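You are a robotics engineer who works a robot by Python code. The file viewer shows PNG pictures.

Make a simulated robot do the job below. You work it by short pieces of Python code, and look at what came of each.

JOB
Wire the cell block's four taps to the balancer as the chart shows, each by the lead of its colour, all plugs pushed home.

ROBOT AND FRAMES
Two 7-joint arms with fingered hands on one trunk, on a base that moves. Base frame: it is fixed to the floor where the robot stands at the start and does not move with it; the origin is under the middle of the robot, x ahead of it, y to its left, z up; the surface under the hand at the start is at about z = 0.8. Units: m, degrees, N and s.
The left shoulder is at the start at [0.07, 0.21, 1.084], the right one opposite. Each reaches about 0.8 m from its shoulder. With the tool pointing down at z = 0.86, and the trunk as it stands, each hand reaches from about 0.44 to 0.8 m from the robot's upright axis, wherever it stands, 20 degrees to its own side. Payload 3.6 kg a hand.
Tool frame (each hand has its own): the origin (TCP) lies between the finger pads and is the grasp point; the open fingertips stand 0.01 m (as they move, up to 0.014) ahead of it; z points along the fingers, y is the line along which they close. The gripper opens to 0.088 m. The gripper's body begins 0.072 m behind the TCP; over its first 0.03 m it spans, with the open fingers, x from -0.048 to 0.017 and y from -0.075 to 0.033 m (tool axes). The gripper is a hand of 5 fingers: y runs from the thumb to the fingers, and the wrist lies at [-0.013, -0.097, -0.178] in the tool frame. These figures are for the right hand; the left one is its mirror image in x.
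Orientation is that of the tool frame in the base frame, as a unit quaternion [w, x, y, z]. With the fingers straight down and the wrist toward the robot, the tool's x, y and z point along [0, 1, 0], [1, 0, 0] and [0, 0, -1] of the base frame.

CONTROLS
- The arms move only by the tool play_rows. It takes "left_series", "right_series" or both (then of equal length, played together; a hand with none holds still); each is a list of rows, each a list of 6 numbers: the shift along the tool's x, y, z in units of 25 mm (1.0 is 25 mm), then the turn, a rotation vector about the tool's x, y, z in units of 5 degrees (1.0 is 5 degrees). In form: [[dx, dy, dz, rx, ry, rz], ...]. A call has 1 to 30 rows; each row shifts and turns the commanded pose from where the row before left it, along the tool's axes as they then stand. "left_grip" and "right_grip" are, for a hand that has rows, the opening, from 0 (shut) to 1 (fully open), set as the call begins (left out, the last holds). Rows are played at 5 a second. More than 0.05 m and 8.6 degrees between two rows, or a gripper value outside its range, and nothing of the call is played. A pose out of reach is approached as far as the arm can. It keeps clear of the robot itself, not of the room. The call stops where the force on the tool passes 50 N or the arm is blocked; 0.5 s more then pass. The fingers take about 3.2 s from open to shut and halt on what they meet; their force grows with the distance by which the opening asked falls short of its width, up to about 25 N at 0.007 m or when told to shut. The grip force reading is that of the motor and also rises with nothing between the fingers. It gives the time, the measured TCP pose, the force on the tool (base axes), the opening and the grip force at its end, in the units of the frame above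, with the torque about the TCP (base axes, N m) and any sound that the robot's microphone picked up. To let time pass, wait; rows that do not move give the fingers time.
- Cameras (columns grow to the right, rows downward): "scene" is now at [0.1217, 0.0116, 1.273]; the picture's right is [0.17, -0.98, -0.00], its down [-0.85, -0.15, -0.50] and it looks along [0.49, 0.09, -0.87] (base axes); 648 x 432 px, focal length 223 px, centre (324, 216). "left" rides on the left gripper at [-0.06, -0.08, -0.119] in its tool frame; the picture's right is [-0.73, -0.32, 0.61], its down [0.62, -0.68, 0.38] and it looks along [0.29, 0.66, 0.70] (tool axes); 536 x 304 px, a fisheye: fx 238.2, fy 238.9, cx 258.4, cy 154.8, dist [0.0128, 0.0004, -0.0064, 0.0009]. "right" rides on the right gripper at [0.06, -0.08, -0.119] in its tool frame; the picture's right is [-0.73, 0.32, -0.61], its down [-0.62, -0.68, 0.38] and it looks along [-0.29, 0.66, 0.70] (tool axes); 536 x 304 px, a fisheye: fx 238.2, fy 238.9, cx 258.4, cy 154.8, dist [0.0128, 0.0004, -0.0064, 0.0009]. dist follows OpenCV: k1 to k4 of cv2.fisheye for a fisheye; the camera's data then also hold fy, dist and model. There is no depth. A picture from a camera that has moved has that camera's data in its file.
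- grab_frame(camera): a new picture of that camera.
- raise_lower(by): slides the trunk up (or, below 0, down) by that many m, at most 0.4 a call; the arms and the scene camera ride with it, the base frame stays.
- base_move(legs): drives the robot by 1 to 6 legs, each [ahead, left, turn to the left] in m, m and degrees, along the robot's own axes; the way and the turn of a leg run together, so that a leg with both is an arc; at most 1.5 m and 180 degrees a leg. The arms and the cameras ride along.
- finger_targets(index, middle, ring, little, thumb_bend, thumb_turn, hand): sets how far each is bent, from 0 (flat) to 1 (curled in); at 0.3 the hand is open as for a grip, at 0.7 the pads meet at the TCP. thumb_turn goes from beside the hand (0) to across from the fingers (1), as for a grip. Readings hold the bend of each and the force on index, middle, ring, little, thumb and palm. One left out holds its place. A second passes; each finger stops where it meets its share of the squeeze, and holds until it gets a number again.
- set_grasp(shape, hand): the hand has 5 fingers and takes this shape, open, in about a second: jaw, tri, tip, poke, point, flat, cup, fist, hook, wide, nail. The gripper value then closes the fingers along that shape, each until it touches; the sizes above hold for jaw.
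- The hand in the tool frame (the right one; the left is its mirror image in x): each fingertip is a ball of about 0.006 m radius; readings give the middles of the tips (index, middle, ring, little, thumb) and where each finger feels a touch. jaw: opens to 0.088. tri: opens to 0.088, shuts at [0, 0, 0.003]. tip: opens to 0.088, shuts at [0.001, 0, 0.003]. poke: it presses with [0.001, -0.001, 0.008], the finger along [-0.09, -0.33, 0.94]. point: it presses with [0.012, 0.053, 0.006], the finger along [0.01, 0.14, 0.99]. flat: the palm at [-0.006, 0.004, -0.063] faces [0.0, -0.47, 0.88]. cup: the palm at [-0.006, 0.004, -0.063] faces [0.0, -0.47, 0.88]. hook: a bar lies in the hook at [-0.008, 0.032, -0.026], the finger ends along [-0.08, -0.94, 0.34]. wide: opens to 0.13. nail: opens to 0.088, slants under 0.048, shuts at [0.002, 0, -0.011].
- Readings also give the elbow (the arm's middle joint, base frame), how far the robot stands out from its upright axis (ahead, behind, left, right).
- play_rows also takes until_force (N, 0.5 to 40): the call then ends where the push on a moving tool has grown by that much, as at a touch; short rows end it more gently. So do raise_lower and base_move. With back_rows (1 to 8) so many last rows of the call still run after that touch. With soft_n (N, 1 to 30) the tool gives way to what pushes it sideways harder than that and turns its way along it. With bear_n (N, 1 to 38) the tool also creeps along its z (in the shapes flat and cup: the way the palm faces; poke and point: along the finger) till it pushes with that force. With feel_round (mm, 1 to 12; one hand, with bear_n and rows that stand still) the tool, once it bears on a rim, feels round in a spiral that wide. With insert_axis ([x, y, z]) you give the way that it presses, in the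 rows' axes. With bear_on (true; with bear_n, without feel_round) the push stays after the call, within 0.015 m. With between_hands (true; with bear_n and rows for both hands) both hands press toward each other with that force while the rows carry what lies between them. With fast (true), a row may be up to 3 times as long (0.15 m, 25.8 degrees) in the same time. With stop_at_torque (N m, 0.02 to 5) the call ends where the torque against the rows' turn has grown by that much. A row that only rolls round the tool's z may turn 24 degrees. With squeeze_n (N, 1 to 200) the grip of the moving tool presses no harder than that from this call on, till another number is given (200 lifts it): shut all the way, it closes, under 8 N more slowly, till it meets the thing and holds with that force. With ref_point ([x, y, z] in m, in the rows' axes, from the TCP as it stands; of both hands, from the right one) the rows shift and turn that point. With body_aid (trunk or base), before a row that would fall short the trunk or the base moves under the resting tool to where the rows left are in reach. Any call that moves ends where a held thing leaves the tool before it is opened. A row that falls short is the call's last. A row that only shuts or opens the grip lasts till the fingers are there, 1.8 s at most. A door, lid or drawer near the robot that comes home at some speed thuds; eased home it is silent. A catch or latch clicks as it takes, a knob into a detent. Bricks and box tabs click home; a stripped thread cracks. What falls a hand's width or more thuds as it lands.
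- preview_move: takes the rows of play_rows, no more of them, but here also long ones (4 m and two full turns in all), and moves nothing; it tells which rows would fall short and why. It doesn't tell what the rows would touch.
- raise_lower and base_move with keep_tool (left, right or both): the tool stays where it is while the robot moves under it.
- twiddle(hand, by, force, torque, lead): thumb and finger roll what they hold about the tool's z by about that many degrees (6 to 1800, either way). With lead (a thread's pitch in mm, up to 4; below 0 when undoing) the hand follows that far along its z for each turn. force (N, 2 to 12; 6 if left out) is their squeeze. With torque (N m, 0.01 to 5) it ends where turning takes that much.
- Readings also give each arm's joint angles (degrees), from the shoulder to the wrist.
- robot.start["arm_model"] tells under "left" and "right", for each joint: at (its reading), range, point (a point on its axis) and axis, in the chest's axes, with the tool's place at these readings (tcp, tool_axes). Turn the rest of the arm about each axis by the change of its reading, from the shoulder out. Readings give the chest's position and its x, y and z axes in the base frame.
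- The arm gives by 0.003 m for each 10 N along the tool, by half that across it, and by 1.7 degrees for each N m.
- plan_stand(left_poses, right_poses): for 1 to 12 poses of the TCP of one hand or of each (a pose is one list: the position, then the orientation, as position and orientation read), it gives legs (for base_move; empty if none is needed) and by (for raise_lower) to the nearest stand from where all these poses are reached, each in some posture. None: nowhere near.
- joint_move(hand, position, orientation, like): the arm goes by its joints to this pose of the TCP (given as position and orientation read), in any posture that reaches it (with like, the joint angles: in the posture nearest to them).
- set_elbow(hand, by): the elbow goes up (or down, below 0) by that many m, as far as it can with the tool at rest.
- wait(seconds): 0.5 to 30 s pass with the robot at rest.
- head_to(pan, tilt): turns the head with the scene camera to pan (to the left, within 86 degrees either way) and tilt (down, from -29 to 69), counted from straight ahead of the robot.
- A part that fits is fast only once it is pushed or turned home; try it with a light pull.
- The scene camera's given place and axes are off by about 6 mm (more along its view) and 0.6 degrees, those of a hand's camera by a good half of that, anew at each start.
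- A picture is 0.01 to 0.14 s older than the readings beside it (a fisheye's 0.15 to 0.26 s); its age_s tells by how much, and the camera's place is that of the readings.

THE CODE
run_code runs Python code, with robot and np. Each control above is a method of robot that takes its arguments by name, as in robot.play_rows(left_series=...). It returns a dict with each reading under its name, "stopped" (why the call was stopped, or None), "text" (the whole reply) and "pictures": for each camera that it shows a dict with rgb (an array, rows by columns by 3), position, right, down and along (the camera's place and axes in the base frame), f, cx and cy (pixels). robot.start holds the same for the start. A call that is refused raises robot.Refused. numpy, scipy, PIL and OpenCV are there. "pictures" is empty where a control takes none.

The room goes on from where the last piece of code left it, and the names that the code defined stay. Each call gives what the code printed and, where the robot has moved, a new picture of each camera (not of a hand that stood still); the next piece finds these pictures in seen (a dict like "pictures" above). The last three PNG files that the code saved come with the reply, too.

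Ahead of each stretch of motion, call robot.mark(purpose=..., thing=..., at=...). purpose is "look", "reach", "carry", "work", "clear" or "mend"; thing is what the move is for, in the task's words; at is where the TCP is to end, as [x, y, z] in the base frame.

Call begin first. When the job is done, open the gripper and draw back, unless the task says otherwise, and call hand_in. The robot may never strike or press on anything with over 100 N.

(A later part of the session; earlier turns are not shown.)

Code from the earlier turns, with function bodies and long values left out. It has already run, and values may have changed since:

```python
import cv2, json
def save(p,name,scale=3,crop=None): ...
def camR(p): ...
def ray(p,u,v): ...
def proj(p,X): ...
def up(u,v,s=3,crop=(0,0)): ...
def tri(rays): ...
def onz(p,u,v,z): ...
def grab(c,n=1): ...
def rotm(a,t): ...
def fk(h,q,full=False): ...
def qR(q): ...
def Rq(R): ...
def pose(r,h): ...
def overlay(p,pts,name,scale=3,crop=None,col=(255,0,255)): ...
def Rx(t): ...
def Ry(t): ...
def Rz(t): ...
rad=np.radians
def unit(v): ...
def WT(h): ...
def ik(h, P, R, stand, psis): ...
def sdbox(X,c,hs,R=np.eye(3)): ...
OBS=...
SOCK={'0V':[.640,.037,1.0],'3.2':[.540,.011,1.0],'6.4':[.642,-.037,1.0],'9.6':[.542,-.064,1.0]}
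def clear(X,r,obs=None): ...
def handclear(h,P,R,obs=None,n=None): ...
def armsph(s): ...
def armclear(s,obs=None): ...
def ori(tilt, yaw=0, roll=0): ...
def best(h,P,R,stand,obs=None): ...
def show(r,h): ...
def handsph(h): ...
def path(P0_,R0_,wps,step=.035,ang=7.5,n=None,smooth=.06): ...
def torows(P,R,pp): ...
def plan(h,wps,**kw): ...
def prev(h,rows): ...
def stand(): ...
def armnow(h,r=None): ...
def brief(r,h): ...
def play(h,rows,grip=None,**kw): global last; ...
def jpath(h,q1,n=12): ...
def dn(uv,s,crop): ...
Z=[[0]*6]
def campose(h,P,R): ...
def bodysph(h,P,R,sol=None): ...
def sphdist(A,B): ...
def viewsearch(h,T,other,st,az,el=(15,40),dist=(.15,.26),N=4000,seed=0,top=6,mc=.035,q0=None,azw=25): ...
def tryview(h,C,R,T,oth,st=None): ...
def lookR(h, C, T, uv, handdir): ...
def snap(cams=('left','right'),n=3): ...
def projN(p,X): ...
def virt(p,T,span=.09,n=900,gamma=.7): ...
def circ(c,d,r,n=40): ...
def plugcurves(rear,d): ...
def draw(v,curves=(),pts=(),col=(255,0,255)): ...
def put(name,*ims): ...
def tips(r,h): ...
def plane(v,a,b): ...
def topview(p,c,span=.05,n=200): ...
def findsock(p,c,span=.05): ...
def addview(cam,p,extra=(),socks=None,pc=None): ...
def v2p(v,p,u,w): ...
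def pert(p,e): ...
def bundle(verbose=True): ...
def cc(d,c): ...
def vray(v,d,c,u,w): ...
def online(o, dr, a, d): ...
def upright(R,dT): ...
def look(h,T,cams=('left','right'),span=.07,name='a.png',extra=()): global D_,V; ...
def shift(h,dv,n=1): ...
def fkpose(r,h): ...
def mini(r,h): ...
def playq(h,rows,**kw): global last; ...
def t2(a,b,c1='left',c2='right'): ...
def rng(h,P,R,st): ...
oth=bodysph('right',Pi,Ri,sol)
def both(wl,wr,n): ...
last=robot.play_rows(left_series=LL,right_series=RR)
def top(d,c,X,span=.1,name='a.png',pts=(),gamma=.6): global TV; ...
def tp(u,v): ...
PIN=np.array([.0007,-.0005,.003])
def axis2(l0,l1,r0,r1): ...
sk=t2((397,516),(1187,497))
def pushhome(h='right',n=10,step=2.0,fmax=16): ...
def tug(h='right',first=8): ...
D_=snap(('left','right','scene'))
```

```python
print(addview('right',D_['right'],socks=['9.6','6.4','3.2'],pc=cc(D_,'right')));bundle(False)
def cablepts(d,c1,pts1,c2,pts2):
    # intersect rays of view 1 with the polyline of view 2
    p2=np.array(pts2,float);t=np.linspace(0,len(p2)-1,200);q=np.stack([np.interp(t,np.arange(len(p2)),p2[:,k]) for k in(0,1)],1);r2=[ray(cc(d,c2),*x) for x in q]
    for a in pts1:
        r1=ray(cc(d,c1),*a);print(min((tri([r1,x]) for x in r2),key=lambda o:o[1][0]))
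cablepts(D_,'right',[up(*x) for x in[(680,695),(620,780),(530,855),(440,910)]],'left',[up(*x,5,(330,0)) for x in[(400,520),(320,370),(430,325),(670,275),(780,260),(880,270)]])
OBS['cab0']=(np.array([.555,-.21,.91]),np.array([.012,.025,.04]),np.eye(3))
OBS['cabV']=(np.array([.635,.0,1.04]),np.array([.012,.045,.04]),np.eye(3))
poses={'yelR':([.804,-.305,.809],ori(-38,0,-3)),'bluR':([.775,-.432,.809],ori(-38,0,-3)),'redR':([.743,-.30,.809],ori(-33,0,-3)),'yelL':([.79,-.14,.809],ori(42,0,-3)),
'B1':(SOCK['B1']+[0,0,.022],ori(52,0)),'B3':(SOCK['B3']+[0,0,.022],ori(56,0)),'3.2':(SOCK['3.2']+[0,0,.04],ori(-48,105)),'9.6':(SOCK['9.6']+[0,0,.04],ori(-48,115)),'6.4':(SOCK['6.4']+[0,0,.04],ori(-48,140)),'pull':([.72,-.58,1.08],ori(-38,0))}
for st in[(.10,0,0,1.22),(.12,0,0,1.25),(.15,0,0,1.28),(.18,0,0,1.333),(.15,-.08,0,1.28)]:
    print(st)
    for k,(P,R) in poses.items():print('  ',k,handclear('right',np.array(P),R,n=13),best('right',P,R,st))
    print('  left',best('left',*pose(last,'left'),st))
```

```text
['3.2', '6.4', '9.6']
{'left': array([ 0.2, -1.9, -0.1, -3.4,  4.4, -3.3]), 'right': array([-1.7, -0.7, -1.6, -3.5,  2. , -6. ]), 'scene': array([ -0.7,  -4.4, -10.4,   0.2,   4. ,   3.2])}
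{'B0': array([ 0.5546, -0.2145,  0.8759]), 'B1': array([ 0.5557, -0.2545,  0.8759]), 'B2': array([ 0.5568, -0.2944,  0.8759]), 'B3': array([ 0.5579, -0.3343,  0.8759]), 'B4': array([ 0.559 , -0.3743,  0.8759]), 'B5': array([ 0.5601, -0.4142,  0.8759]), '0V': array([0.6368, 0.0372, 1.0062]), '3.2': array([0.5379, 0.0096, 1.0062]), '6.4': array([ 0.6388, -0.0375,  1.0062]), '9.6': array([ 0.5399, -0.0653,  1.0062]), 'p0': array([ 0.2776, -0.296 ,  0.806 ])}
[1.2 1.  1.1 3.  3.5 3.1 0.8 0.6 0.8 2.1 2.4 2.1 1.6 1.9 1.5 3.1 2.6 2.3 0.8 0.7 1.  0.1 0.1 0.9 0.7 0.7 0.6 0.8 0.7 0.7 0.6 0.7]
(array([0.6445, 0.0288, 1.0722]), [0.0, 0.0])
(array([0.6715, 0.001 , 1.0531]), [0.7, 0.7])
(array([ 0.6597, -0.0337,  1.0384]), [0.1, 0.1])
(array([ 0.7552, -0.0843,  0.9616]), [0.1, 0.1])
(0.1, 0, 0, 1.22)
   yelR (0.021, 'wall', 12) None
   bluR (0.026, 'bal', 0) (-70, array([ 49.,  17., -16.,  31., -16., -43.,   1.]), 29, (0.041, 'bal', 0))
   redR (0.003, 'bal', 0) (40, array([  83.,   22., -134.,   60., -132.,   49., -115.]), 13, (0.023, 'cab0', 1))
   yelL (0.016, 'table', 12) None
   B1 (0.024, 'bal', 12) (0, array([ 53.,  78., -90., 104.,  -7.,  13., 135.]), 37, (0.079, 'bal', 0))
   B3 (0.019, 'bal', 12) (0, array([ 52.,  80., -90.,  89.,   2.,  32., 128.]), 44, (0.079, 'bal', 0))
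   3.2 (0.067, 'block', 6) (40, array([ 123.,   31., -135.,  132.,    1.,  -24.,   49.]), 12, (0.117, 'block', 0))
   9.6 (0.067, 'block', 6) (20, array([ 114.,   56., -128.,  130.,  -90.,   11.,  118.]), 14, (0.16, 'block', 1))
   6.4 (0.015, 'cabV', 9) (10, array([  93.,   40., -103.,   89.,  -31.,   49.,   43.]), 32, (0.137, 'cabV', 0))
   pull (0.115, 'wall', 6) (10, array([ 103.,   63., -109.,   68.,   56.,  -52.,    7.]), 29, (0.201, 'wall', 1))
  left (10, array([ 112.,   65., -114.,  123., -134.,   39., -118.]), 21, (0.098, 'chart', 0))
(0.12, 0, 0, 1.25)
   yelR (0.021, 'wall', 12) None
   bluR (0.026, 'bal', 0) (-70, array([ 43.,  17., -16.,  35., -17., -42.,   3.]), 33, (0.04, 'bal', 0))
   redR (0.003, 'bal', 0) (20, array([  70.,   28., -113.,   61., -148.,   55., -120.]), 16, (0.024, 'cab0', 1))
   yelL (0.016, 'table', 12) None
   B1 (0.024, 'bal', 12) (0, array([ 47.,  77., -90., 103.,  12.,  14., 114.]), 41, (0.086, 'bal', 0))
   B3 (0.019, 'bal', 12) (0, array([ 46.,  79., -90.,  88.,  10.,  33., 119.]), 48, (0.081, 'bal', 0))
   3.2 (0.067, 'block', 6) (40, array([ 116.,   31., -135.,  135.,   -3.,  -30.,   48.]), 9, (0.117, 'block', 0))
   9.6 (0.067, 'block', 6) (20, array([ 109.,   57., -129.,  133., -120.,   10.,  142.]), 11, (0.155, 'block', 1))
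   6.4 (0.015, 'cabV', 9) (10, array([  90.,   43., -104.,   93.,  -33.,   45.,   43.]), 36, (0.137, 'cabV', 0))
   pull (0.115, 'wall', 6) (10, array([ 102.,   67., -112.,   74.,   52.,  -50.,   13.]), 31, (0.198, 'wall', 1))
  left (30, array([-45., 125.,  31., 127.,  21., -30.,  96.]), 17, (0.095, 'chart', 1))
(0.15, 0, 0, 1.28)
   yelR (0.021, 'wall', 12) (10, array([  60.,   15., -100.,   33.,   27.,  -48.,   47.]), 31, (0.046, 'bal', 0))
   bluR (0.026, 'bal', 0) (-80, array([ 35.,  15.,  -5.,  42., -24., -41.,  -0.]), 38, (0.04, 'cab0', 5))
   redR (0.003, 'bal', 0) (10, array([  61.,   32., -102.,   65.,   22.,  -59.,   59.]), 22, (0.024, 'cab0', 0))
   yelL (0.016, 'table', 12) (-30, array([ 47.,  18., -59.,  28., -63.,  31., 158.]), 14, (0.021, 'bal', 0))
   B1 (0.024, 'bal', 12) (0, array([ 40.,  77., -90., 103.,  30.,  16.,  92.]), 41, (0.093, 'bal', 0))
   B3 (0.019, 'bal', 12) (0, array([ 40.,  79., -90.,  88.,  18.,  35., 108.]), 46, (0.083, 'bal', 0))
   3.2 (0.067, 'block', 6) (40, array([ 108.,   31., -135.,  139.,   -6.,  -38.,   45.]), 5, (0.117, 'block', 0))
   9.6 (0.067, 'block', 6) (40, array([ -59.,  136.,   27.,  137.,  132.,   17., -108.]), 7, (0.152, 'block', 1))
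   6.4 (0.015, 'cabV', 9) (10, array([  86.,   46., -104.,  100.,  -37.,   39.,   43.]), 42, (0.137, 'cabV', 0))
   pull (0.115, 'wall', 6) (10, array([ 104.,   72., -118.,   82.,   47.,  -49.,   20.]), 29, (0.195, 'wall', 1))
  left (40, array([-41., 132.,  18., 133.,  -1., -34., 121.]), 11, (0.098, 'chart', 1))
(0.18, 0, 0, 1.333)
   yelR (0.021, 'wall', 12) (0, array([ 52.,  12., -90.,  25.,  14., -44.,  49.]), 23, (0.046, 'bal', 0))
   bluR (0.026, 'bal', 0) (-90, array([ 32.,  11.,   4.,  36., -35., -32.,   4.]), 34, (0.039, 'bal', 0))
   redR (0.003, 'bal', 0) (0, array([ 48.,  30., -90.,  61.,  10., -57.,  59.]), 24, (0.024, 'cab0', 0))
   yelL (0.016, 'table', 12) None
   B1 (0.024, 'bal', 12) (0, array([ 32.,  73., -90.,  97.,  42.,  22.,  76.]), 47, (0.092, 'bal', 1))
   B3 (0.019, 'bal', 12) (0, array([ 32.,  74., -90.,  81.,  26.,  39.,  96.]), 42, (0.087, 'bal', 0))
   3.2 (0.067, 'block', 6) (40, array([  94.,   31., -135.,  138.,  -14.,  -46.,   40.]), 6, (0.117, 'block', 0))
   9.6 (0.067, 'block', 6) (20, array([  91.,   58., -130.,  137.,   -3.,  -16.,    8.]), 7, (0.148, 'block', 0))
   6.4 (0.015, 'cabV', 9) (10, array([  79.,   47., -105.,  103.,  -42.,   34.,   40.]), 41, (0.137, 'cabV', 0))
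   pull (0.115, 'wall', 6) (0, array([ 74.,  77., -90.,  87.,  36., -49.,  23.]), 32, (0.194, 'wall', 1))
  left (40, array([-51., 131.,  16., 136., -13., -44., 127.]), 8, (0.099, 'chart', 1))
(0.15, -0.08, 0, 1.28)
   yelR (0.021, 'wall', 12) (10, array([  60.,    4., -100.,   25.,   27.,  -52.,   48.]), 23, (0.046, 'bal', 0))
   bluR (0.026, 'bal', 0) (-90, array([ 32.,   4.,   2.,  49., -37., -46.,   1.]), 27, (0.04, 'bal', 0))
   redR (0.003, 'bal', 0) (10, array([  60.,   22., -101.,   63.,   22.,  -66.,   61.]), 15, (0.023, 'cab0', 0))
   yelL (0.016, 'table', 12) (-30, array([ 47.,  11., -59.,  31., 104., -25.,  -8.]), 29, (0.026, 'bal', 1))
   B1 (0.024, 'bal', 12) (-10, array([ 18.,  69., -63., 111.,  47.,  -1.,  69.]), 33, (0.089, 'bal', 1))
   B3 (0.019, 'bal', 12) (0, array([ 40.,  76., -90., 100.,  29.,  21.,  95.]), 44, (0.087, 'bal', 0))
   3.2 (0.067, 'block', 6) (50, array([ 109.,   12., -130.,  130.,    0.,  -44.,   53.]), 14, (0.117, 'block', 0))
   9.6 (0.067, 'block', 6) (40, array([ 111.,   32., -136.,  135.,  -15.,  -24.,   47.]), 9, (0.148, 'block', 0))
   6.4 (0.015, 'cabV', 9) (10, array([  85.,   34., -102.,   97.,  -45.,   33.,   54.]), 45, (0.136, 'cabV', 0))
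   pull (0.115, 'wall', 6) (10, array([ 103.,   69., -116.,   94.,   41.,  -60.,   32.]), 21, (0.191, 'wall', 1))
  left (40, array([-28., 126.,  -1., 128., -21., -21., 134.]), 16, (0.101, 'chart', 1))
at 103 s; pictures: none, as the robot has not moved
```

```python
poses['yelL']=([.795,-.28,.809],ori(38,0,-3));poses['pull']=([.78,-.70,1.13],ori(-30,0));poses['6.4']=(SOCK['6.4']+[0,0,.04],ori(-50,110))
poses['3.2']=(SOCK['3.2']+[0,0,.07],ori(-50,105));poses['9.6']=(SOCK['9.6']+[0,0,.07],ori(-50,125))
for st in[(.13,-.05,12,1.27),(.14,-.08,12,1.30),(.15,-.05,15,1.333),(.14,0,15,1.30)]:
    print(st)
    for k,(P,R) in poses.items():print('  ',k,handclear('right',np.array(P),R,n=13),best('right',P,R,st))
    print('  left',best('left',*pose(last,'left'),st))
```

```text
(0.13, -0.05, 12, 1.27)
   yelR (0.021, 'wall', 12) (30, array([  70.,   27., -124.,   50., -139.,   53., -115.]), 23, (0.045, 'bal', 1))
   bluR (0.026, 'bal', 0) (-80, array([ 23.,  22.,   1.,  59., -20., -51.,   3.]), 30, (0.04, 'bal', 0))
   redR (0.003, 'bal', 0) (0, array([ 54.,  43., -90.,  74.,  19., -67.,  61.]), 14, (0.023, 'cab0', 0))
   yelL (0.02, 'table', 12) (-40, array([ 39.,  38., -43.,  35., -66.,  38., 157.]), 15, (0.029, 'bal', 0))
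   B1 (0.024, 'bal', 12) (-10, array([-27.,  81., -24., 112.,  57.,  12.,  65.]), 32, (0.087, 'bal', 1))
   B3 (0.019, 'bal', 12) (0, array([ 30.,  89., -90.,  98.,  45.,  34.,  85.]), 46, (0.09, 'bal', 0))
   3.2 (0.095, 'block', 6) (50, array([ 125.,   26., -144.,  143.,   -6.,  -47.,   63.]), 1, (0.143, 'block', 0))
   9.6 (0.095, 'block', 6) (50, array([-40., 141.,  11., 140., 105.,  23., -75.]), 4, (0.185, 'block', 1))
   6.4 (0.016, 'cabV', 9) (20, array([ 103.,   54., -125.,  124.,   18.,  -16.,    9.]), 20, (0.12, 'block', 0))
   pull (0.058, 'wall', 6) (10, array([ 103.,   71., -109.,   38.,   85.,  -45.,  -26.]), 36, (0.136, 'wall', 0))
  left (10, array([  99.,   56., -108.,  117.,   41.,  -31.,   58.]), 27, (0.099, 'chart', 1))
(0.14, -0.08, 12, 1.3)
   yelR (0.021, 'wall', 12) (30, array([  65.,   21., -122.,   42., -140.,   53., -114.]), 24, (0.045, 'bal', 1))
   bluR (0.026, 'bal', 0) (-90, array([ 22.,  14.,   7.,  56., -30., -47.,   3.]), 34, (0.039, 'bal', 0))
   redR (0.003, 'bal', 0) (0, array([ 51.,  37., -90.,  69.,  16., -68.,  64.]), 13, (0.023, 'cab0', 0))
   yelL (0.02, 'table', 12) (-60, array([ 34.,  29., -23.,  33., -85.,  39., 156.]), 16, (0.029, 'bal', 0))
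   B1 (0.024, 'bal', 12) (-20, array([-23.,  70., -26., 110.,  52.,   6.,  61.]), 34, (0.086, 'bal', 1))
   B3 (0.019, 'bal', 12) (0, array([ 27.,  84., -90.,  98.,  54.,  33.,  74.]), 46, (0.093, 'bal', 1))
   3.2 (0.095, 'block', 6) (50, array([ 114.,   21., -138.,  139.,   -4.,  -53.,   58.]), 5, (0.143, 'block', 0))
   9.6 (0.095, 'block', 6) (40, array([ -57.,  136.,   26.,  139.,  134.,   19., -110.]), 5, (0.177, 'block', 1))
   6.4 (0.016, 'cabV', 9) (20, array([  94.,   48., -121.,  122.,    8.,  -21.,   16.]), 22, (0.12, 'block', 0))
   pull (0.058, 'wall', 6) (0, array([ 88.,  78., -90.,  55.,  68., -47., -12.]), 34, (0.141, 'wall', 0))
  left (10, array([  96.,   61., -111.,  117.,   38.,  -25.,   56.]), 27, (0.099, 'chart', 1))
(0.15, -0.05, 15, 1.333)
   yelR (0.021, 'wall', 12) (30, array([  61.,   26., -123.,   41., -143.,   49., -110.]), 21, (0.046, 'bal', 1))
   bluR (0.026, 'bal', 0) (-90, array([ 19.,  19.,   9.,  50., -29., -40.,   7.]), 41, (0.038, 'bal', 0))
   redR (0.003, 'bal', 0) (-10, array([ 39.,  41., -77.,  68.,   8., -63.,  62.]), 18, (0.023, 'cab0', 0))
   yelL (0.02, 'table', 12) None
   B1 (0.024, 'bal', 12) (-20, array([-30.,  71., -26., 103.,  45.,  17.,  68.]), 36, (0.089, 'bal', 1))
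   B3 (0.019, 'bal', 12) (0, array([ 19.,  82., -90.,  88.,  54.,  44.,  74.]), 37, (0.093, 'bal', 0))
   3.2 (0.095, 'block', 6) (50, array([ 109.,   28., -146.,  143.,  -15.,  -59.,   58.]), 1, (0.143, 'block', 0))
   9.6 (0.095, 'block', 6) (50, array([-54., 140.,   8., 140., 114.,  33., -96.]), 4, (0.18, 'block', 1))
   6.4 (0.016, 'cabV', 9) (10, array([  78.,   60., -111.,  124.,    9.,  -20.,    3.]), 20, (0.12, 'block', 0))
   pull (0.058, 'wall', 6) (0, array([ 82.,  82., -90.,  50.,  76., -40., -18.]), 41, (0.139, 'wall', 0))
  left (10, array([  87.,   53., -107.,  116.,   25.,  -29.,   66.]), 28, (0.097, 'chart', 1))
(0.14, 0, 15, 1.3)
   yelR (0.021, 'wall', 12) (30, array([  67.,   34., -126.,   50., -143.,   47., -110.]), 21, (0.046, 'bal', 1))
   bluR (0.026, 'bal', 0) (-80, array([ 19.,  28.,   3.,  52., -16., -42.,   4.]), 39, (0.039, 'bal', 0))
   redR (0.003, 'bal', 0) (0, array([ 49.,  50., -90.,  73.,  16., -60.,  65.]), 21, (0.023, 'cab0', 0))
   yelL (0.02, 'table', 12) None
   B1 (0.024, 'bal', 12) (0, array([ 24.,  88., -90., 102.,  62.,  33.,  65.]), 42, (0.087, 'bal', 1))
   B3 (0.019, 'bal', 12) (0, array([ 20.,  87., -90.,  85.,  47.,  49.,  85.]), 32, (0.09, 'bal', 0))
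   3.2 (0.095, 'block', 6) None
   9.6 (0.095, 'block', 6) (50, array([-36., 136.,  -8., 141.,  90.,  30., -74.]), 3, (0.185, 'block', 1))
   6.4 (0.016, 'cabV', 9) (10, array([  92.,   70., -120.,  127.,   26.,  -13.,  -12.]), 17, (0.121, 'block', 0))
   pull (0.058, 'wall', 6) None
  left (20, array([ 101.,   43., -117.,  118.,   23.,  -34.,   82.]), 26, (0.095, 'chart', 1))
at 103 s; pictures: none, as the robot has not moved
```

```python
st=(.14,-.08,12,1.295)
for k in('3.2','9.6'):
    for yaw in(140,155,170):
        P=SOCK[k]+[0,0,.05];print(k,yaw,best('right',P,ori(-52,yaw),st));rng('right',P,ori(-52,yaw),st)
rng('right',*poses['yelR'],st);rng('right',*poses['yelL'],st)
Pw=np.array([.775,-.30,1.02]);Pl=Rz(rad(-12))@(Pw-[.14,-.08,0]);print(Pl)
rr=plan('right',[([.56,-.10,1.14],ori(-45,55)),([.57,-.27,1.11],ori(-40,10)),(Pl,ori(-38,-12,-3))]);prev('right',rr)
```

```text
3.2 140 (20, array([  93.,   46., -119.,  126., -109.,    7.,  120.]), 18, (0.117, 'cabV', 0))
     [(-60, -76, 4, 109), (-45, -64, 16, 116), (-30, -51, 17, 115), (-15, -37, 17, 115), (0, -24, 17, 115), (15, -11, 17, 116), (30, -3, 16, 118), (45, -16, 2, 115)]
     [(-60, 76, 4, 109), (-45, 64, 16, 116), (-30, 51, 17, 115), (-15, 37, 17, 115), (0, 24, 17, 115), (15, 11, 17, 116), (30, 3, 16, 118), (45, 16, 2, 115)]
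3.2 155 (20, array([  94.,   44., -118.,  117.,  -30.,   21.,   35.]), 27, (0.102, 'cabV', 0))
     [(-45, -72, 8, 95), (-30, -58, 22, 95), (-15, -46, 26, 96), (0, -33, 26, 97), (15, -23, 25, 100), (45, -22, 2, 106)]
     [(-45, 72, 8, 95), (-30, 58, 22, 95), (-15, 46, 26, 96), (0, 33, 26, 97), (15, 23, 26, 100), (30, 18, 16, 110), (45, 22, 2, 106)]
3.2 170 (10, array([  83.,   43., -104.,  107.,  -37.,   44.,   33.]), 37, (0.082, 'cabV', 0))
     [(-30, -70, 10, 78), (-15, -59, 21, 79), (0, -49, 31, 80), (15, -41, 14, 83), (45, -38, 0, 94)]
     [(-30, 70, 10, 78), (-15, 59, 21, 79), (0, 49, 31, 80), (15, 41, 36, 83), (30, 37, 19, 88), (45, 38, 4, 94)]
9.6 140 (20, array([ 103.,   59., -131.,  130.,  -32.,    9.,   38.]), 14, (0.158, 'cab0', 0))
     [(-60, -79, 1, 138), (-45, -65, 14, 155), (-30, -52, 14, 164), (-15, -38, 14, 164), (0, -24, 14, 163), (15, -11, 14, 161), (30, -8, 2, 164), (45, -20, 7, 170)]
     [(-60, 79, 1, 138), (-45, 65, 14, 155), (-30, 52, 14, 164), (-15, 38, 14, 164), (0, 24, 14, 163), (15, 11, 14, 161), (30, 8, 2, 164), (45, 20, 7, 170)]
9.6 155 (10, array([  87.,   61., -111.,  121.,  -39.,   32.,   37.]), 23, (0.158, 'block', 0))
     [(-45, -76, 4, 147), (-30, -62, 18, 157), (-15, -50, 23, 157), (0, -38, 23, 157), (15, -29, 14, 158), (45, -30, 6, 160)]
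     [(-45, 76, 4, 147), (-30, 62, 18, 157), (-15, 50, 23, 157), (0, 38, 23, 157), (15, 29, 23, 158), (30, 26, 5, 160), (45, 30, 6, 160)]
9.6 170 (10, array([  86.,   55., -108.,  111.,  -33.,   50.,   25.]), 31, (0.149, 'block', 0))
     [(-30, -75, 5, 144), (-15, -64, 16, 146), (0, -55, 25, 148), (15, -47, 11, 150)]
     [(-30, 75, 5, 144), (-15, 64, 16, 146), (0, 55, 25, 148), (15, 47, 31, 150), (30, 43, 10, 150), (45, 44, 3, 146)]
     [(-90, -51, 25, -5), (-75, -55, 25, -1), (-60, -58, 22, 7), (-45, -60, 20, 19), (-30, -61, 19, 32), (-15, -60, 20, 45), (0, -59, 21, 45), (15, -57, 23, 45), (30, -53, 24, 45), (45, -49, 8, 46)]
     [(-90, 51, 8, -5), (-75, 55, 14, -1), (-60, 58, 7, 7), (0, 59, 2, 45), (15, 57, 13, 45), (30, 53, 23, 45), (45, 49, 8, 46)]
     [(-90, -48, 32, 29), (-75, -44, 33, 29), (-60, -39, 33, 29), (-45, -35, 33, 29), (-30, -30, 33, 28), (-15, -27, 18, 26), (30, -27, 18, 24), (45, -30, 5, 24), (120, -52, 1, 24)]
     [(-90, 48, 15, 29), (-75, 44, 13, 29), (-60, 39, 13, 29), (-45, 35, 14, 29), (-30, 30, 18, 28), (-15, 27, 25, 26), (0, 25, 33, 24), (15, 25, 33, 24), (30, 27, 21, 24), (45, 30, 5, 24), (120, 52, 1, 24)]
[ 0.5754 -0.3472  1.02  ]
rows 15 hand clearance (0.063, 'cabV', 15)
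every row is in reach
right fingertips at the last pose, as now bent (base frame): [[0.592, -0.354, 1.014], [0.576, -0.329, 1.054], [0.573, -0.336, 1.068], [0.572, -0.339, 1.077], [0.555, -0.346, 1.017]]
at 103 s; pictures: scene
```

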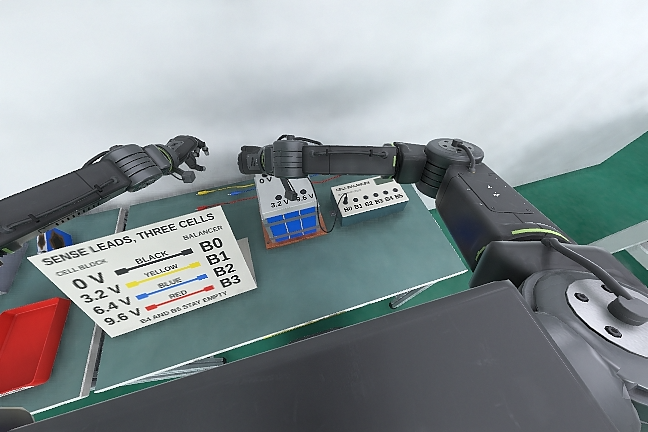

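```python
PLv,RL=tryview('left',(.53,.19,1.18),ori(0,-48,22),SOCK['3.2'],oth)
p=campose('left',PLv,RL);print([proj(p,SOCK[k]).round() for k in('0V','3.2','6.4','9.6')],best('left',PLv,RL,st))
rl=plan('left',[(PLv,RL)],n=8);prev('left',rl)
robot.mark(purpose="reach",thing="the yellow lead's right plug",at=[.804,-.305,.809])
last=robot.play_rows(right_series=rr,left_series=Z*5+rl+Z*2,right_grip=.25);brief(last,'left');brief(last,'right')
print(last['right_elbow'],last['left_elbow'],last['stands out'],last['robot x, y, heading'])
```

```text
[0.6536 0.1417 1.0992] px [469. 118.] D 0.251 (0.071, 'cabV', 19) other 0.043 (0, array([ 78.,  45., -90.,  78., 112., -25., -34.]), 52, (0.122, 'chart', 2))
[array([378., 156.]), array([469., 118.]), array([385., 108.]), array([458.,  72.])] (0, array([ 81.,  55., -90., 102., 107., -28., -28.]), 42, (0.119, 'chart', 2))
rows 8 hand clearance (0.09, 'cabV', 15)
every row is in reach
left fingertips at the last pose, as now bent (base frame): [[0.668, 0.125, 1.104], [0.647, 0.16, 1.136], [0.654, 0.173, 1.141], [0.658, 0.181, 1.145], [0.641, 0.156, 1.089]]
t 107.6 left P [0.6546 0.1413 1.0995] F [-0.7, 0.5, 1.1] open 0.03 grip 0.1 ff [0.0, 0.1, 0.1, 0.1, 0.1, 0.0] q [109.2, 31.5, -145.9, 79.1, 49.6, 17.6, 60.1] chest [0.0041, 0.0005, 1.3335] arm (0.105, 'chart', 0) stopped None
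   > left joints allow a turn about the tool's z of: [60.0, -160.0]
   > right joints allow a turn about the tool's z of: [20.0, -100.0]
t 107.6 right P [ 0.5733 -0.3483  1.0186] F [-0.5, 0.9, 0.9] open 0.0223 grip 0.0 ff [0.1, 0.0, 0.0, 0.0, 0.1, 0.0] q [90.0, 42.6, -120.2, 90.5, 40.6, -77.8, 64.9] chest [0.0041, 0.0005, 1.3335] arm (0.151, 'block', 1) stopped None
   > left joints allow a turn about the tool's z of: [60.0, -160.0]
   > right joints allow a turn about the tool's z of: [20.0, -100.0]
[0.3126, -0.4009, 1.3189] [0.3336, 0.3548, 1.4007] [0.691, 0.267, 0.432, 0.477] [-0.0023, -0.0023, 0.3]
at 108 s; pictures: scene, right, left
```

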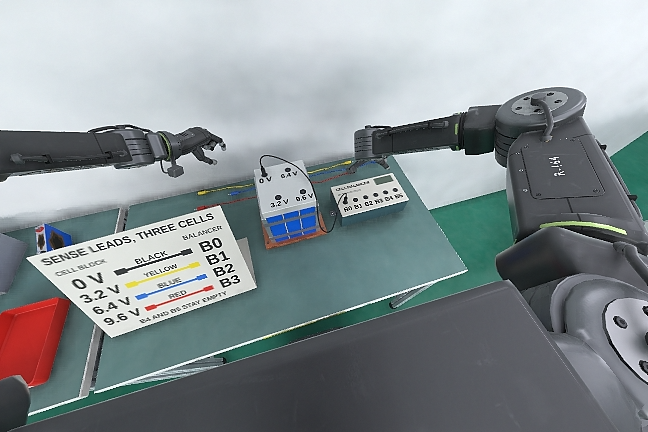

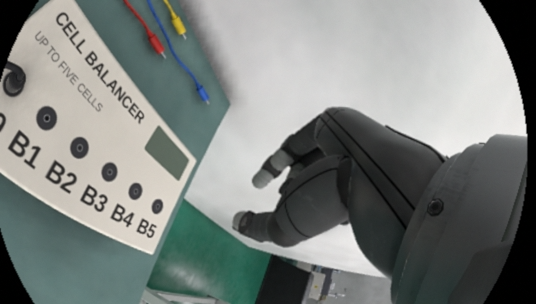

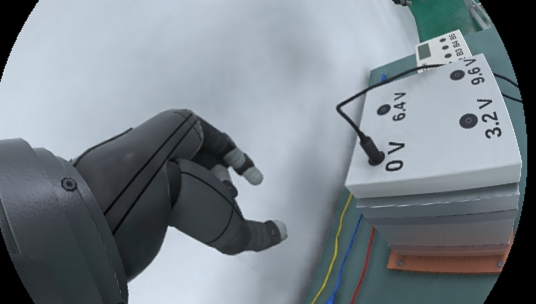

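```python
th=rad(12);Vm=np.array([[np.sin(th),np.cos(th)-1],[1-np.cos(th),np.sin(th)]])/th;v=np.linalg.solve(Vm,[.14,-.08]);print(v)
last=robot.base_move(legs=[[float(v[0]),float(v[1]),12]],keep_tool='left');brief(last,'left');brief(last,'right');print(last['robot x, y, heading'],stand(),last['right_elbow'])
```

```text
[ 0.1311 -0.0944]
t 111.5 left P [0.6542 0.1415 1.0991] F [-0.7, -1.4, -0.5] open 0.03 grip 0.0 ff [0.1, 0.0, 0.0, 0.0, 0.0, 0.0] q [113.0, 42.3, -142.6, 102.0, 44.3, 12.2, 50.3] chest [0.1441, -0.0792, 1.3325] arm (0.106, 'chart', 0) stopped None
t 111.5 right P [ 0.7729 -0.3019  1.0172] F [0.4, 0.4, 0.4] open 0.0223 grip 0.0 ff [0.1, 0.0, 0.0, 0.0, 0.0, 0.0] q [90.0, 42.6, -120.2, 90.5, 40.7, -77.8, 64.9] chest [0.1441, -0.0792, 1.3325] arm (0.114, 'wall', 0) stopped None
[0.1406, -0.0761, 12.1] (0.1441, -0.0792, np.float64(11.911084040527316), 1.3305) [0.5274, -0.4053, 1.3172]
at 111 s; pictures: scene, right
```

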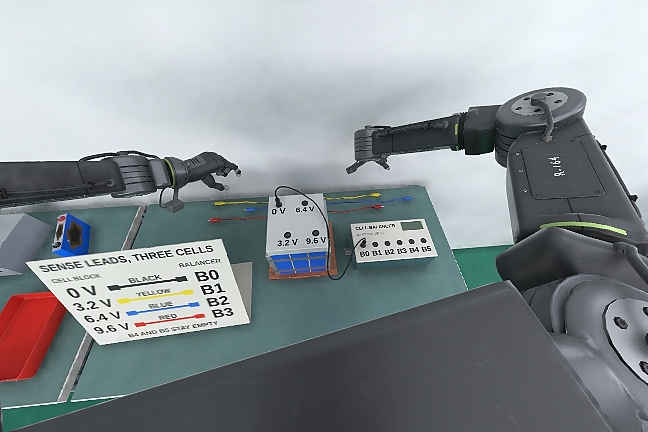

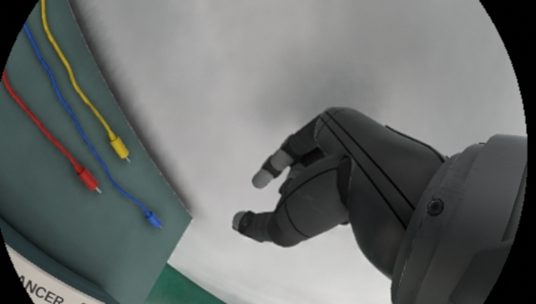

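```python
last=robot.raise_lower(by=-.045,keep_tool='left');brief(last,'right')
D_=snap(('left','right','scene'))
for c in('left','scene'):
    for k in SOCK:
        f=findsock(cc(D_,c),SOCK[k])
        if f:print(c,k,((f[0]-SOCK[k])*1000).round(1))
top(D_,'right',[.78,-.34,.8057],span=.26)
```

```text
t 112.8 right P [ 0.7717 -0.3015  0.9728] F [-0.2, -0.3, -0.2] open 0.0223 grip 0.0 ff [0.1, 0.0, 0.0, 0.0, 0.0, 0.0] q [89.9, 42.5, -120.1, 90.4, 40.6, -77.8, 64.9] chest [0.143, -0.0792, 1.2896] arm (0.104, 'block', 1) stopped None
left 3.2 [-0.2 -1.2  0. ]
left 6.4 [ 0.6 -2.   0. ]
left 9.6 [-0.4 -1.7  0. ]
left B3 [-1. -3.  0.]
left B4 [-1.2 -3.4  0. ]
left B5 [-1.4 -3.8  0. ]
scene 3.2 [-0.  -0.3  0. ]
scene 6.4 [0.4 0.1 0. ]
scene 9.6 [ 0.1 -0.1  0. ]
scene B1 [0.1 0.1 0. ]
scene B2 [ 0.1 -0.1  0. ]
scene B3 [ 0.  -0.2  0. ]
scene B4 [0.1 0.1 0. ]
scene B5 [ 0.2 -0.1  0. ]
at 113 s; pictures: scene, right, a.png
```

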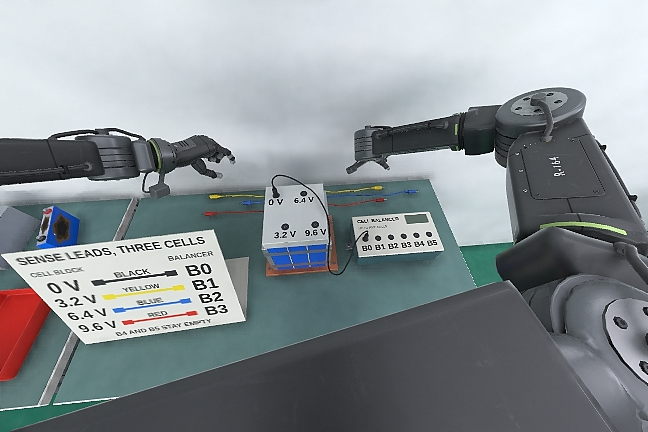

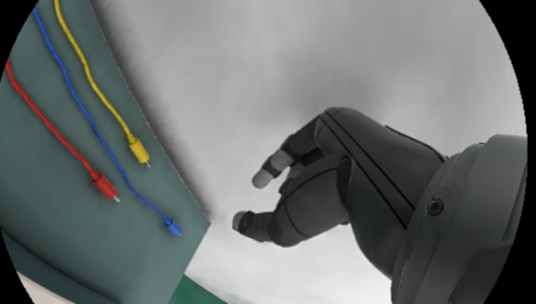

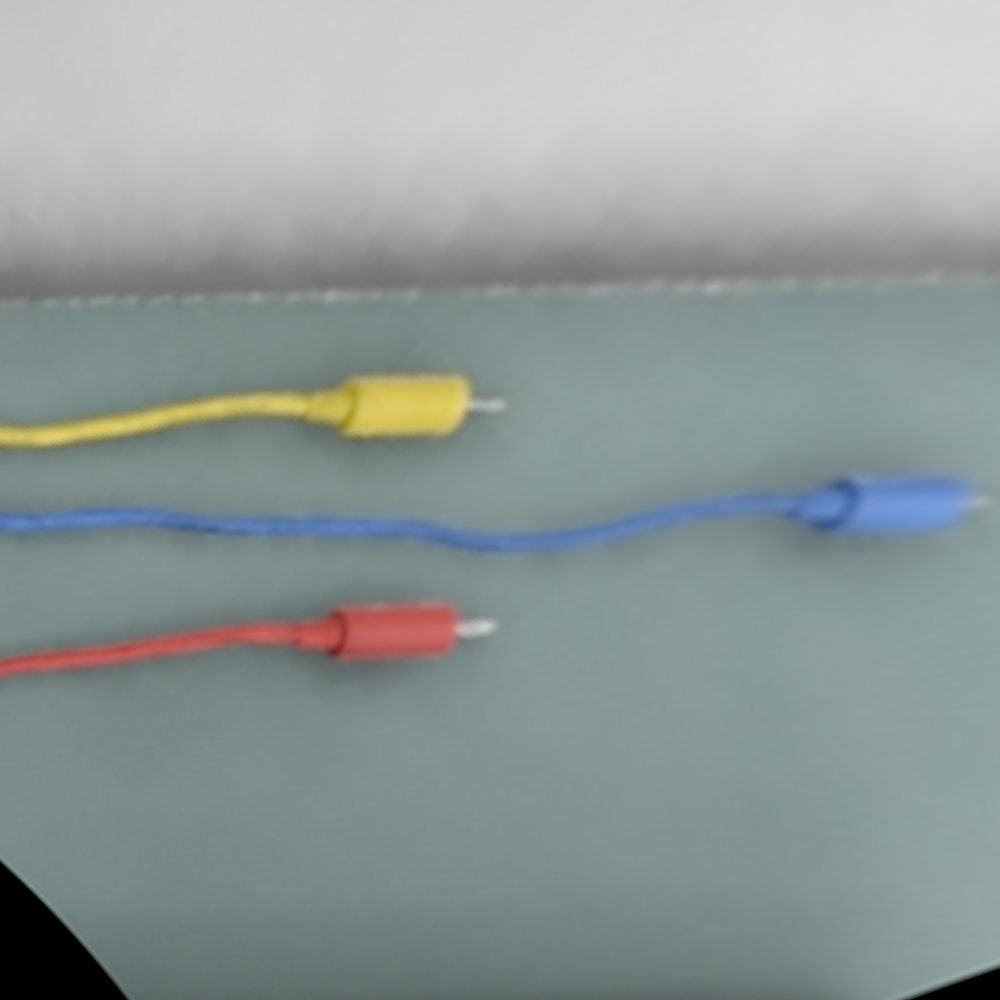

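```python
addview('scene',D_['scene'],socks=['3.2','6.4','9.6','B1','B2','B3','B4','B5'],pc=cc(D_,'scene'))
REAR={'yel':tp(348,407),'red':tp(338,633),'blu':tp(845,505)};print(REAR)
dd=unit([.022,-1,0]);Rk=ori(-40,1.3,-2);G=REAR['yel']+dd*.007;Pk=G-Rk@PIN+[0,0,.0025];print(Pk)
rr=plan('right',[([.795,-.304,.87],Rk),(Pk+[0,0,.014],Rk)],step=.028);prev('right',rr+shift('right',[0,0,-20]))
play('right',rr+Z*2,until_force=None) if False else None
```

```text
{'yel': array([ 0.8041, -0.3006,  0.8057]), 'red': array([ 0.7453, -0.298 ,  0.8057]), 'blu': array([ 0.7786, -0.4298,  0.8057])}
[ 0.8048 -0.3062  0.8109]
rows 7 hand clearance (0.021, 'wall', 12)
every row is in reach
right fingertips at the last pose, as now bent (base frame): [[0.822, -0.308, 0.802], [0.803, -0.287, 0.839], [0.801, -0.293, 0.854], [0.8, -0.297, 0.865], [0.788, -0.309, 0.803]]
at 113 s; pictures: scene
```

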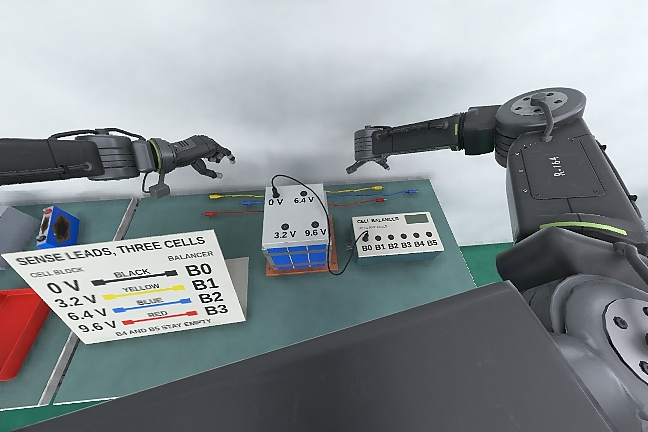

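```python
def ok(h,rows):
    t=robot.preview_move(**{h+'_series':rows})['text']
    if 'every row is in reach' not in t: print(t);return False
    return True
if ok('right',rr+shift('right',[0,0,-20])):
    play('right',rr+Z*2)
    D_=snap(('right',));P,R=pose(last,'right');g=P+R@PIN;print(g,handclear('right',P,R,{'wall':OBS['wall']}))
    top(D_,'right',G,pts=[G,g])
```

```text
t 114.8 right P [ 0.804  -0.3052  0.825 ] F [0.3, 0.3, 0.0] open 0.0223 grip 0.1 ff [0.1, 0.0, 0.1, 0.0, 0.0, 0.0] q [69.0, 26.4, -120.8, 55.0, 34.2, -59.9, 67.8] chest [0.1431, -0.0789, 1.2891] arm (0.053, 'bal', 1) stopped None
   > left_mean force: [0.86, -0.31, -0.06]
   > right_mean force: [0.51, 0.03, -0.83]
   > right joints allow a turn about the tool's z of: [30.0, -60.0]
[ 0.8034 -0.3066  0.8223] (0.022, 'wall', 12)
at 115 s; pictures: scene, right, a.png
```

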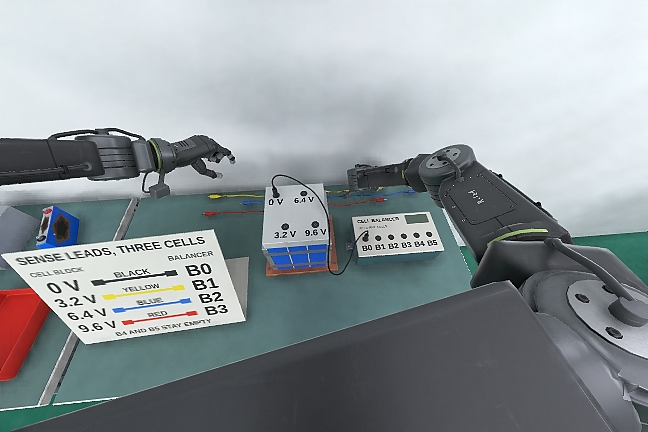

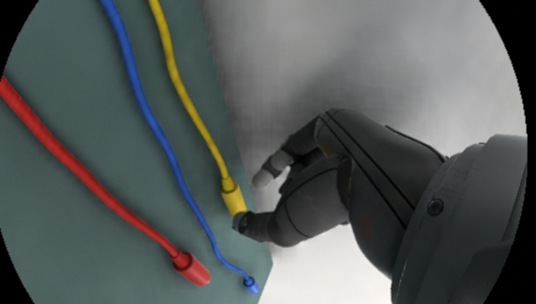

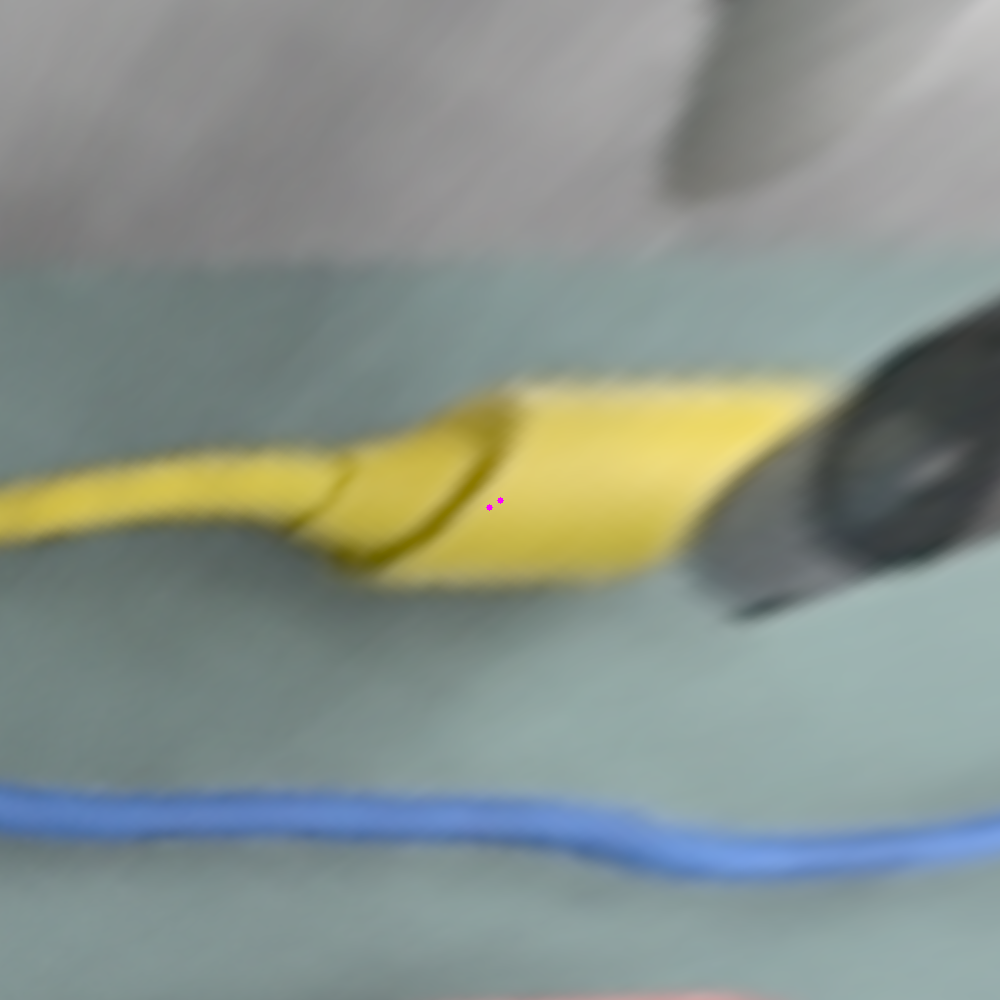

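```python
playq('right',shift('right',[1.5,-1,-9],2)+shift('right',[0,0,-10],7),until_force=2.5);print(tips(last,'right'),last.get('right_touch'))
D0=snap(('right',))
if last['stopped'] and last['right_position'][2]<.8135:
    playq('right',shift('right',[0,0,-3.5],2)+Z*4,right_grip=0);print(tips(last,'right'),last.get('right_touch'),last['right_fingertips'])
D_=snap(('right',))
def zoom(*ds,c='right',crop=(205,150,295,240),s=9): return [cv2.resize(np.asarray(d[c]['rgb'])[crop[1]:crop[3],crop[0]:crop[2]],None,fx=s,fy=s,interpolation=cv2.INTER_LANCZOS4) for d in ds]
put('a.png',*zoom(D0,D_))
```

```text
117.0 [0.8069, -0.3046, 0.8107] F [-0.7, 0.3, 1.4] op 0.0191 ff [1.7, 0.1, 0.0, 0.0, 0.0, 0.1] stopped in row 9 (right hand): the force on the tool changed by as much as was asked; the commanded pose now lies on the row's line, as far along as the tool got []
[array([ 0.8229, -0.3066,  0.807 ]), array([ 0.7897, -0.3074,  0.8086])] [[0.0021, 0.0178, 0.0103], None, None, None, None]
118.8 [0.8074, -0.3057, 0.8103] F [2.72, 0.11, 10.23] op 0.0007 ff [35.0, 0.1, 0.1, 0.0, 23.8, 0.1] None []
[array([ 0.8193, -0.3085,  0.8056]), array([ 0.8007, -0.3073,  0.8086])] [[0.0012, 0.0108, 0.0071], None, None, None, [0.0001, -0.0032, 0.0026]] [[0.0005, 0.0119, 0.0054], [-0.007, -0.0032, -0.0465], [-0.0206, -0.0064, -0.0527], [-0.0297, -0.0064, -0.0567], [0.0001, -0.0067, 0.0024]]
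at 119 s; pictures: scene, right, a.png
```

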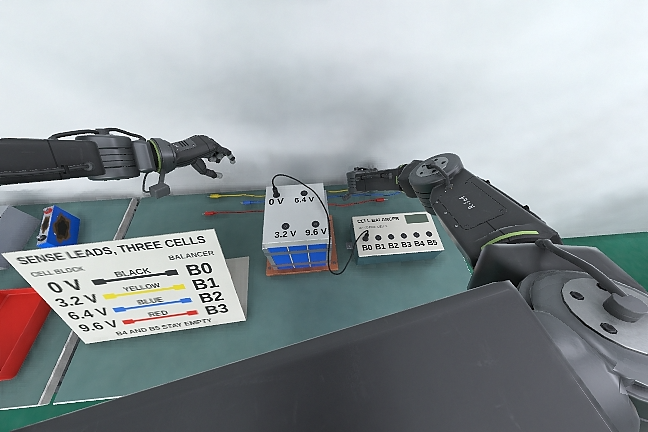

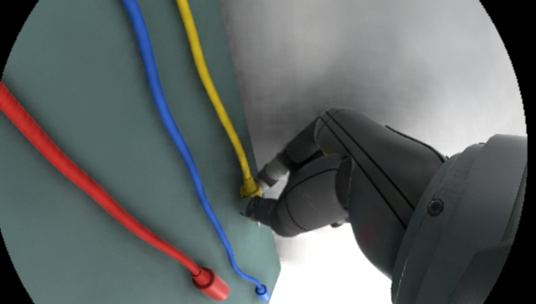

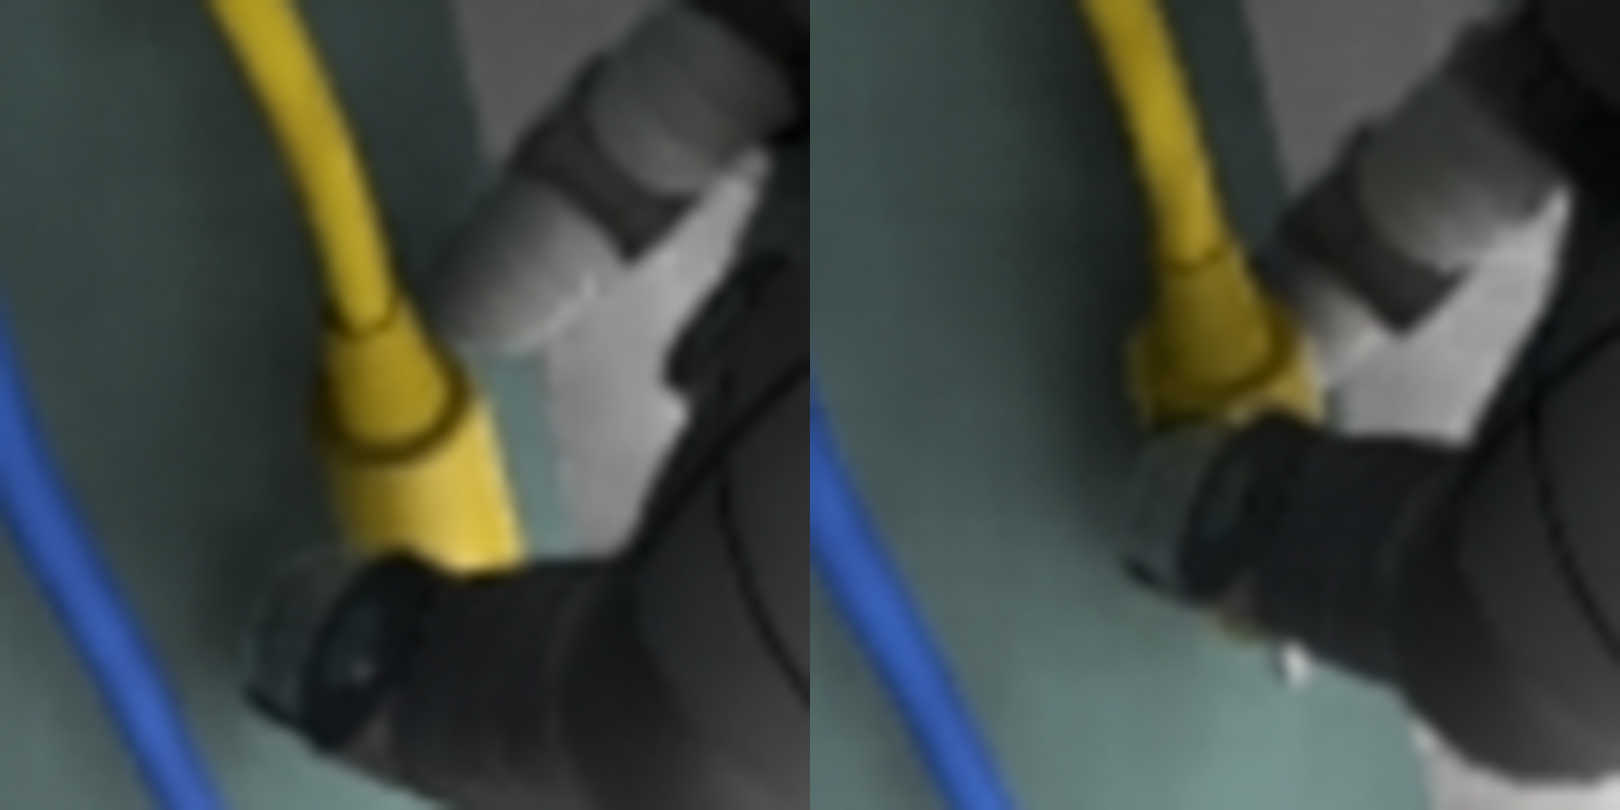

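```python
robot.mark(purpose="carry",thing="the yellow lead out from behind the block, its plug to B1",at=[.556,-.258,.90])
P,R=pose(last,'right')
rr=plan('right',[(P+[-.002,-.003,.03],R),([.795,-.36,.89],R)],step=.025)
play('right',rr+Z);print(last['right_fingertips'])
D1=snap(('right',));put('a.png',*zoom(D_,D1))
rr=plan('right',[([.79,-.62,1.06],ori(-35,-5))]);ok('right',rr)
```

```text
rows 6 hand clearance (0.02, 'wall', 12)
t 120.5 right P [ 0.7941 -0.3592  0.8857] F [0.2, 0.8, -0.1] open 0.0008 grip 10.7 ff [13.2, 0.1, 0.0, 0.1, 13.6, 0.0] q [78.0, 41.2, -121.4, 73.9, 32.0, -63.7, 66.0] chest [0.1436, -0.0792, 1.2876] arm (0.087, 'cab0', 1) stopped None
   > right_touch: [[0.0008, 0.0057, 0.0044], -, -, -, [0.0001, -0.0061, 0.0027]]
   > right joints allow a turn about the tool's z of: [50.0, -90.0]
[[0.0, 0.0088, 0.0063], [-0.0069, -0.0013, -0.05], [-0.0208, -0.0029, -0.0552], [-0.0308, -0.004, -0.0602], [0.0012, -0.0098, 0.0026]]
rows 10 hand clearance (0.034, 'wall', 12)
at 121 s; pictures: scene, right, a.png
```

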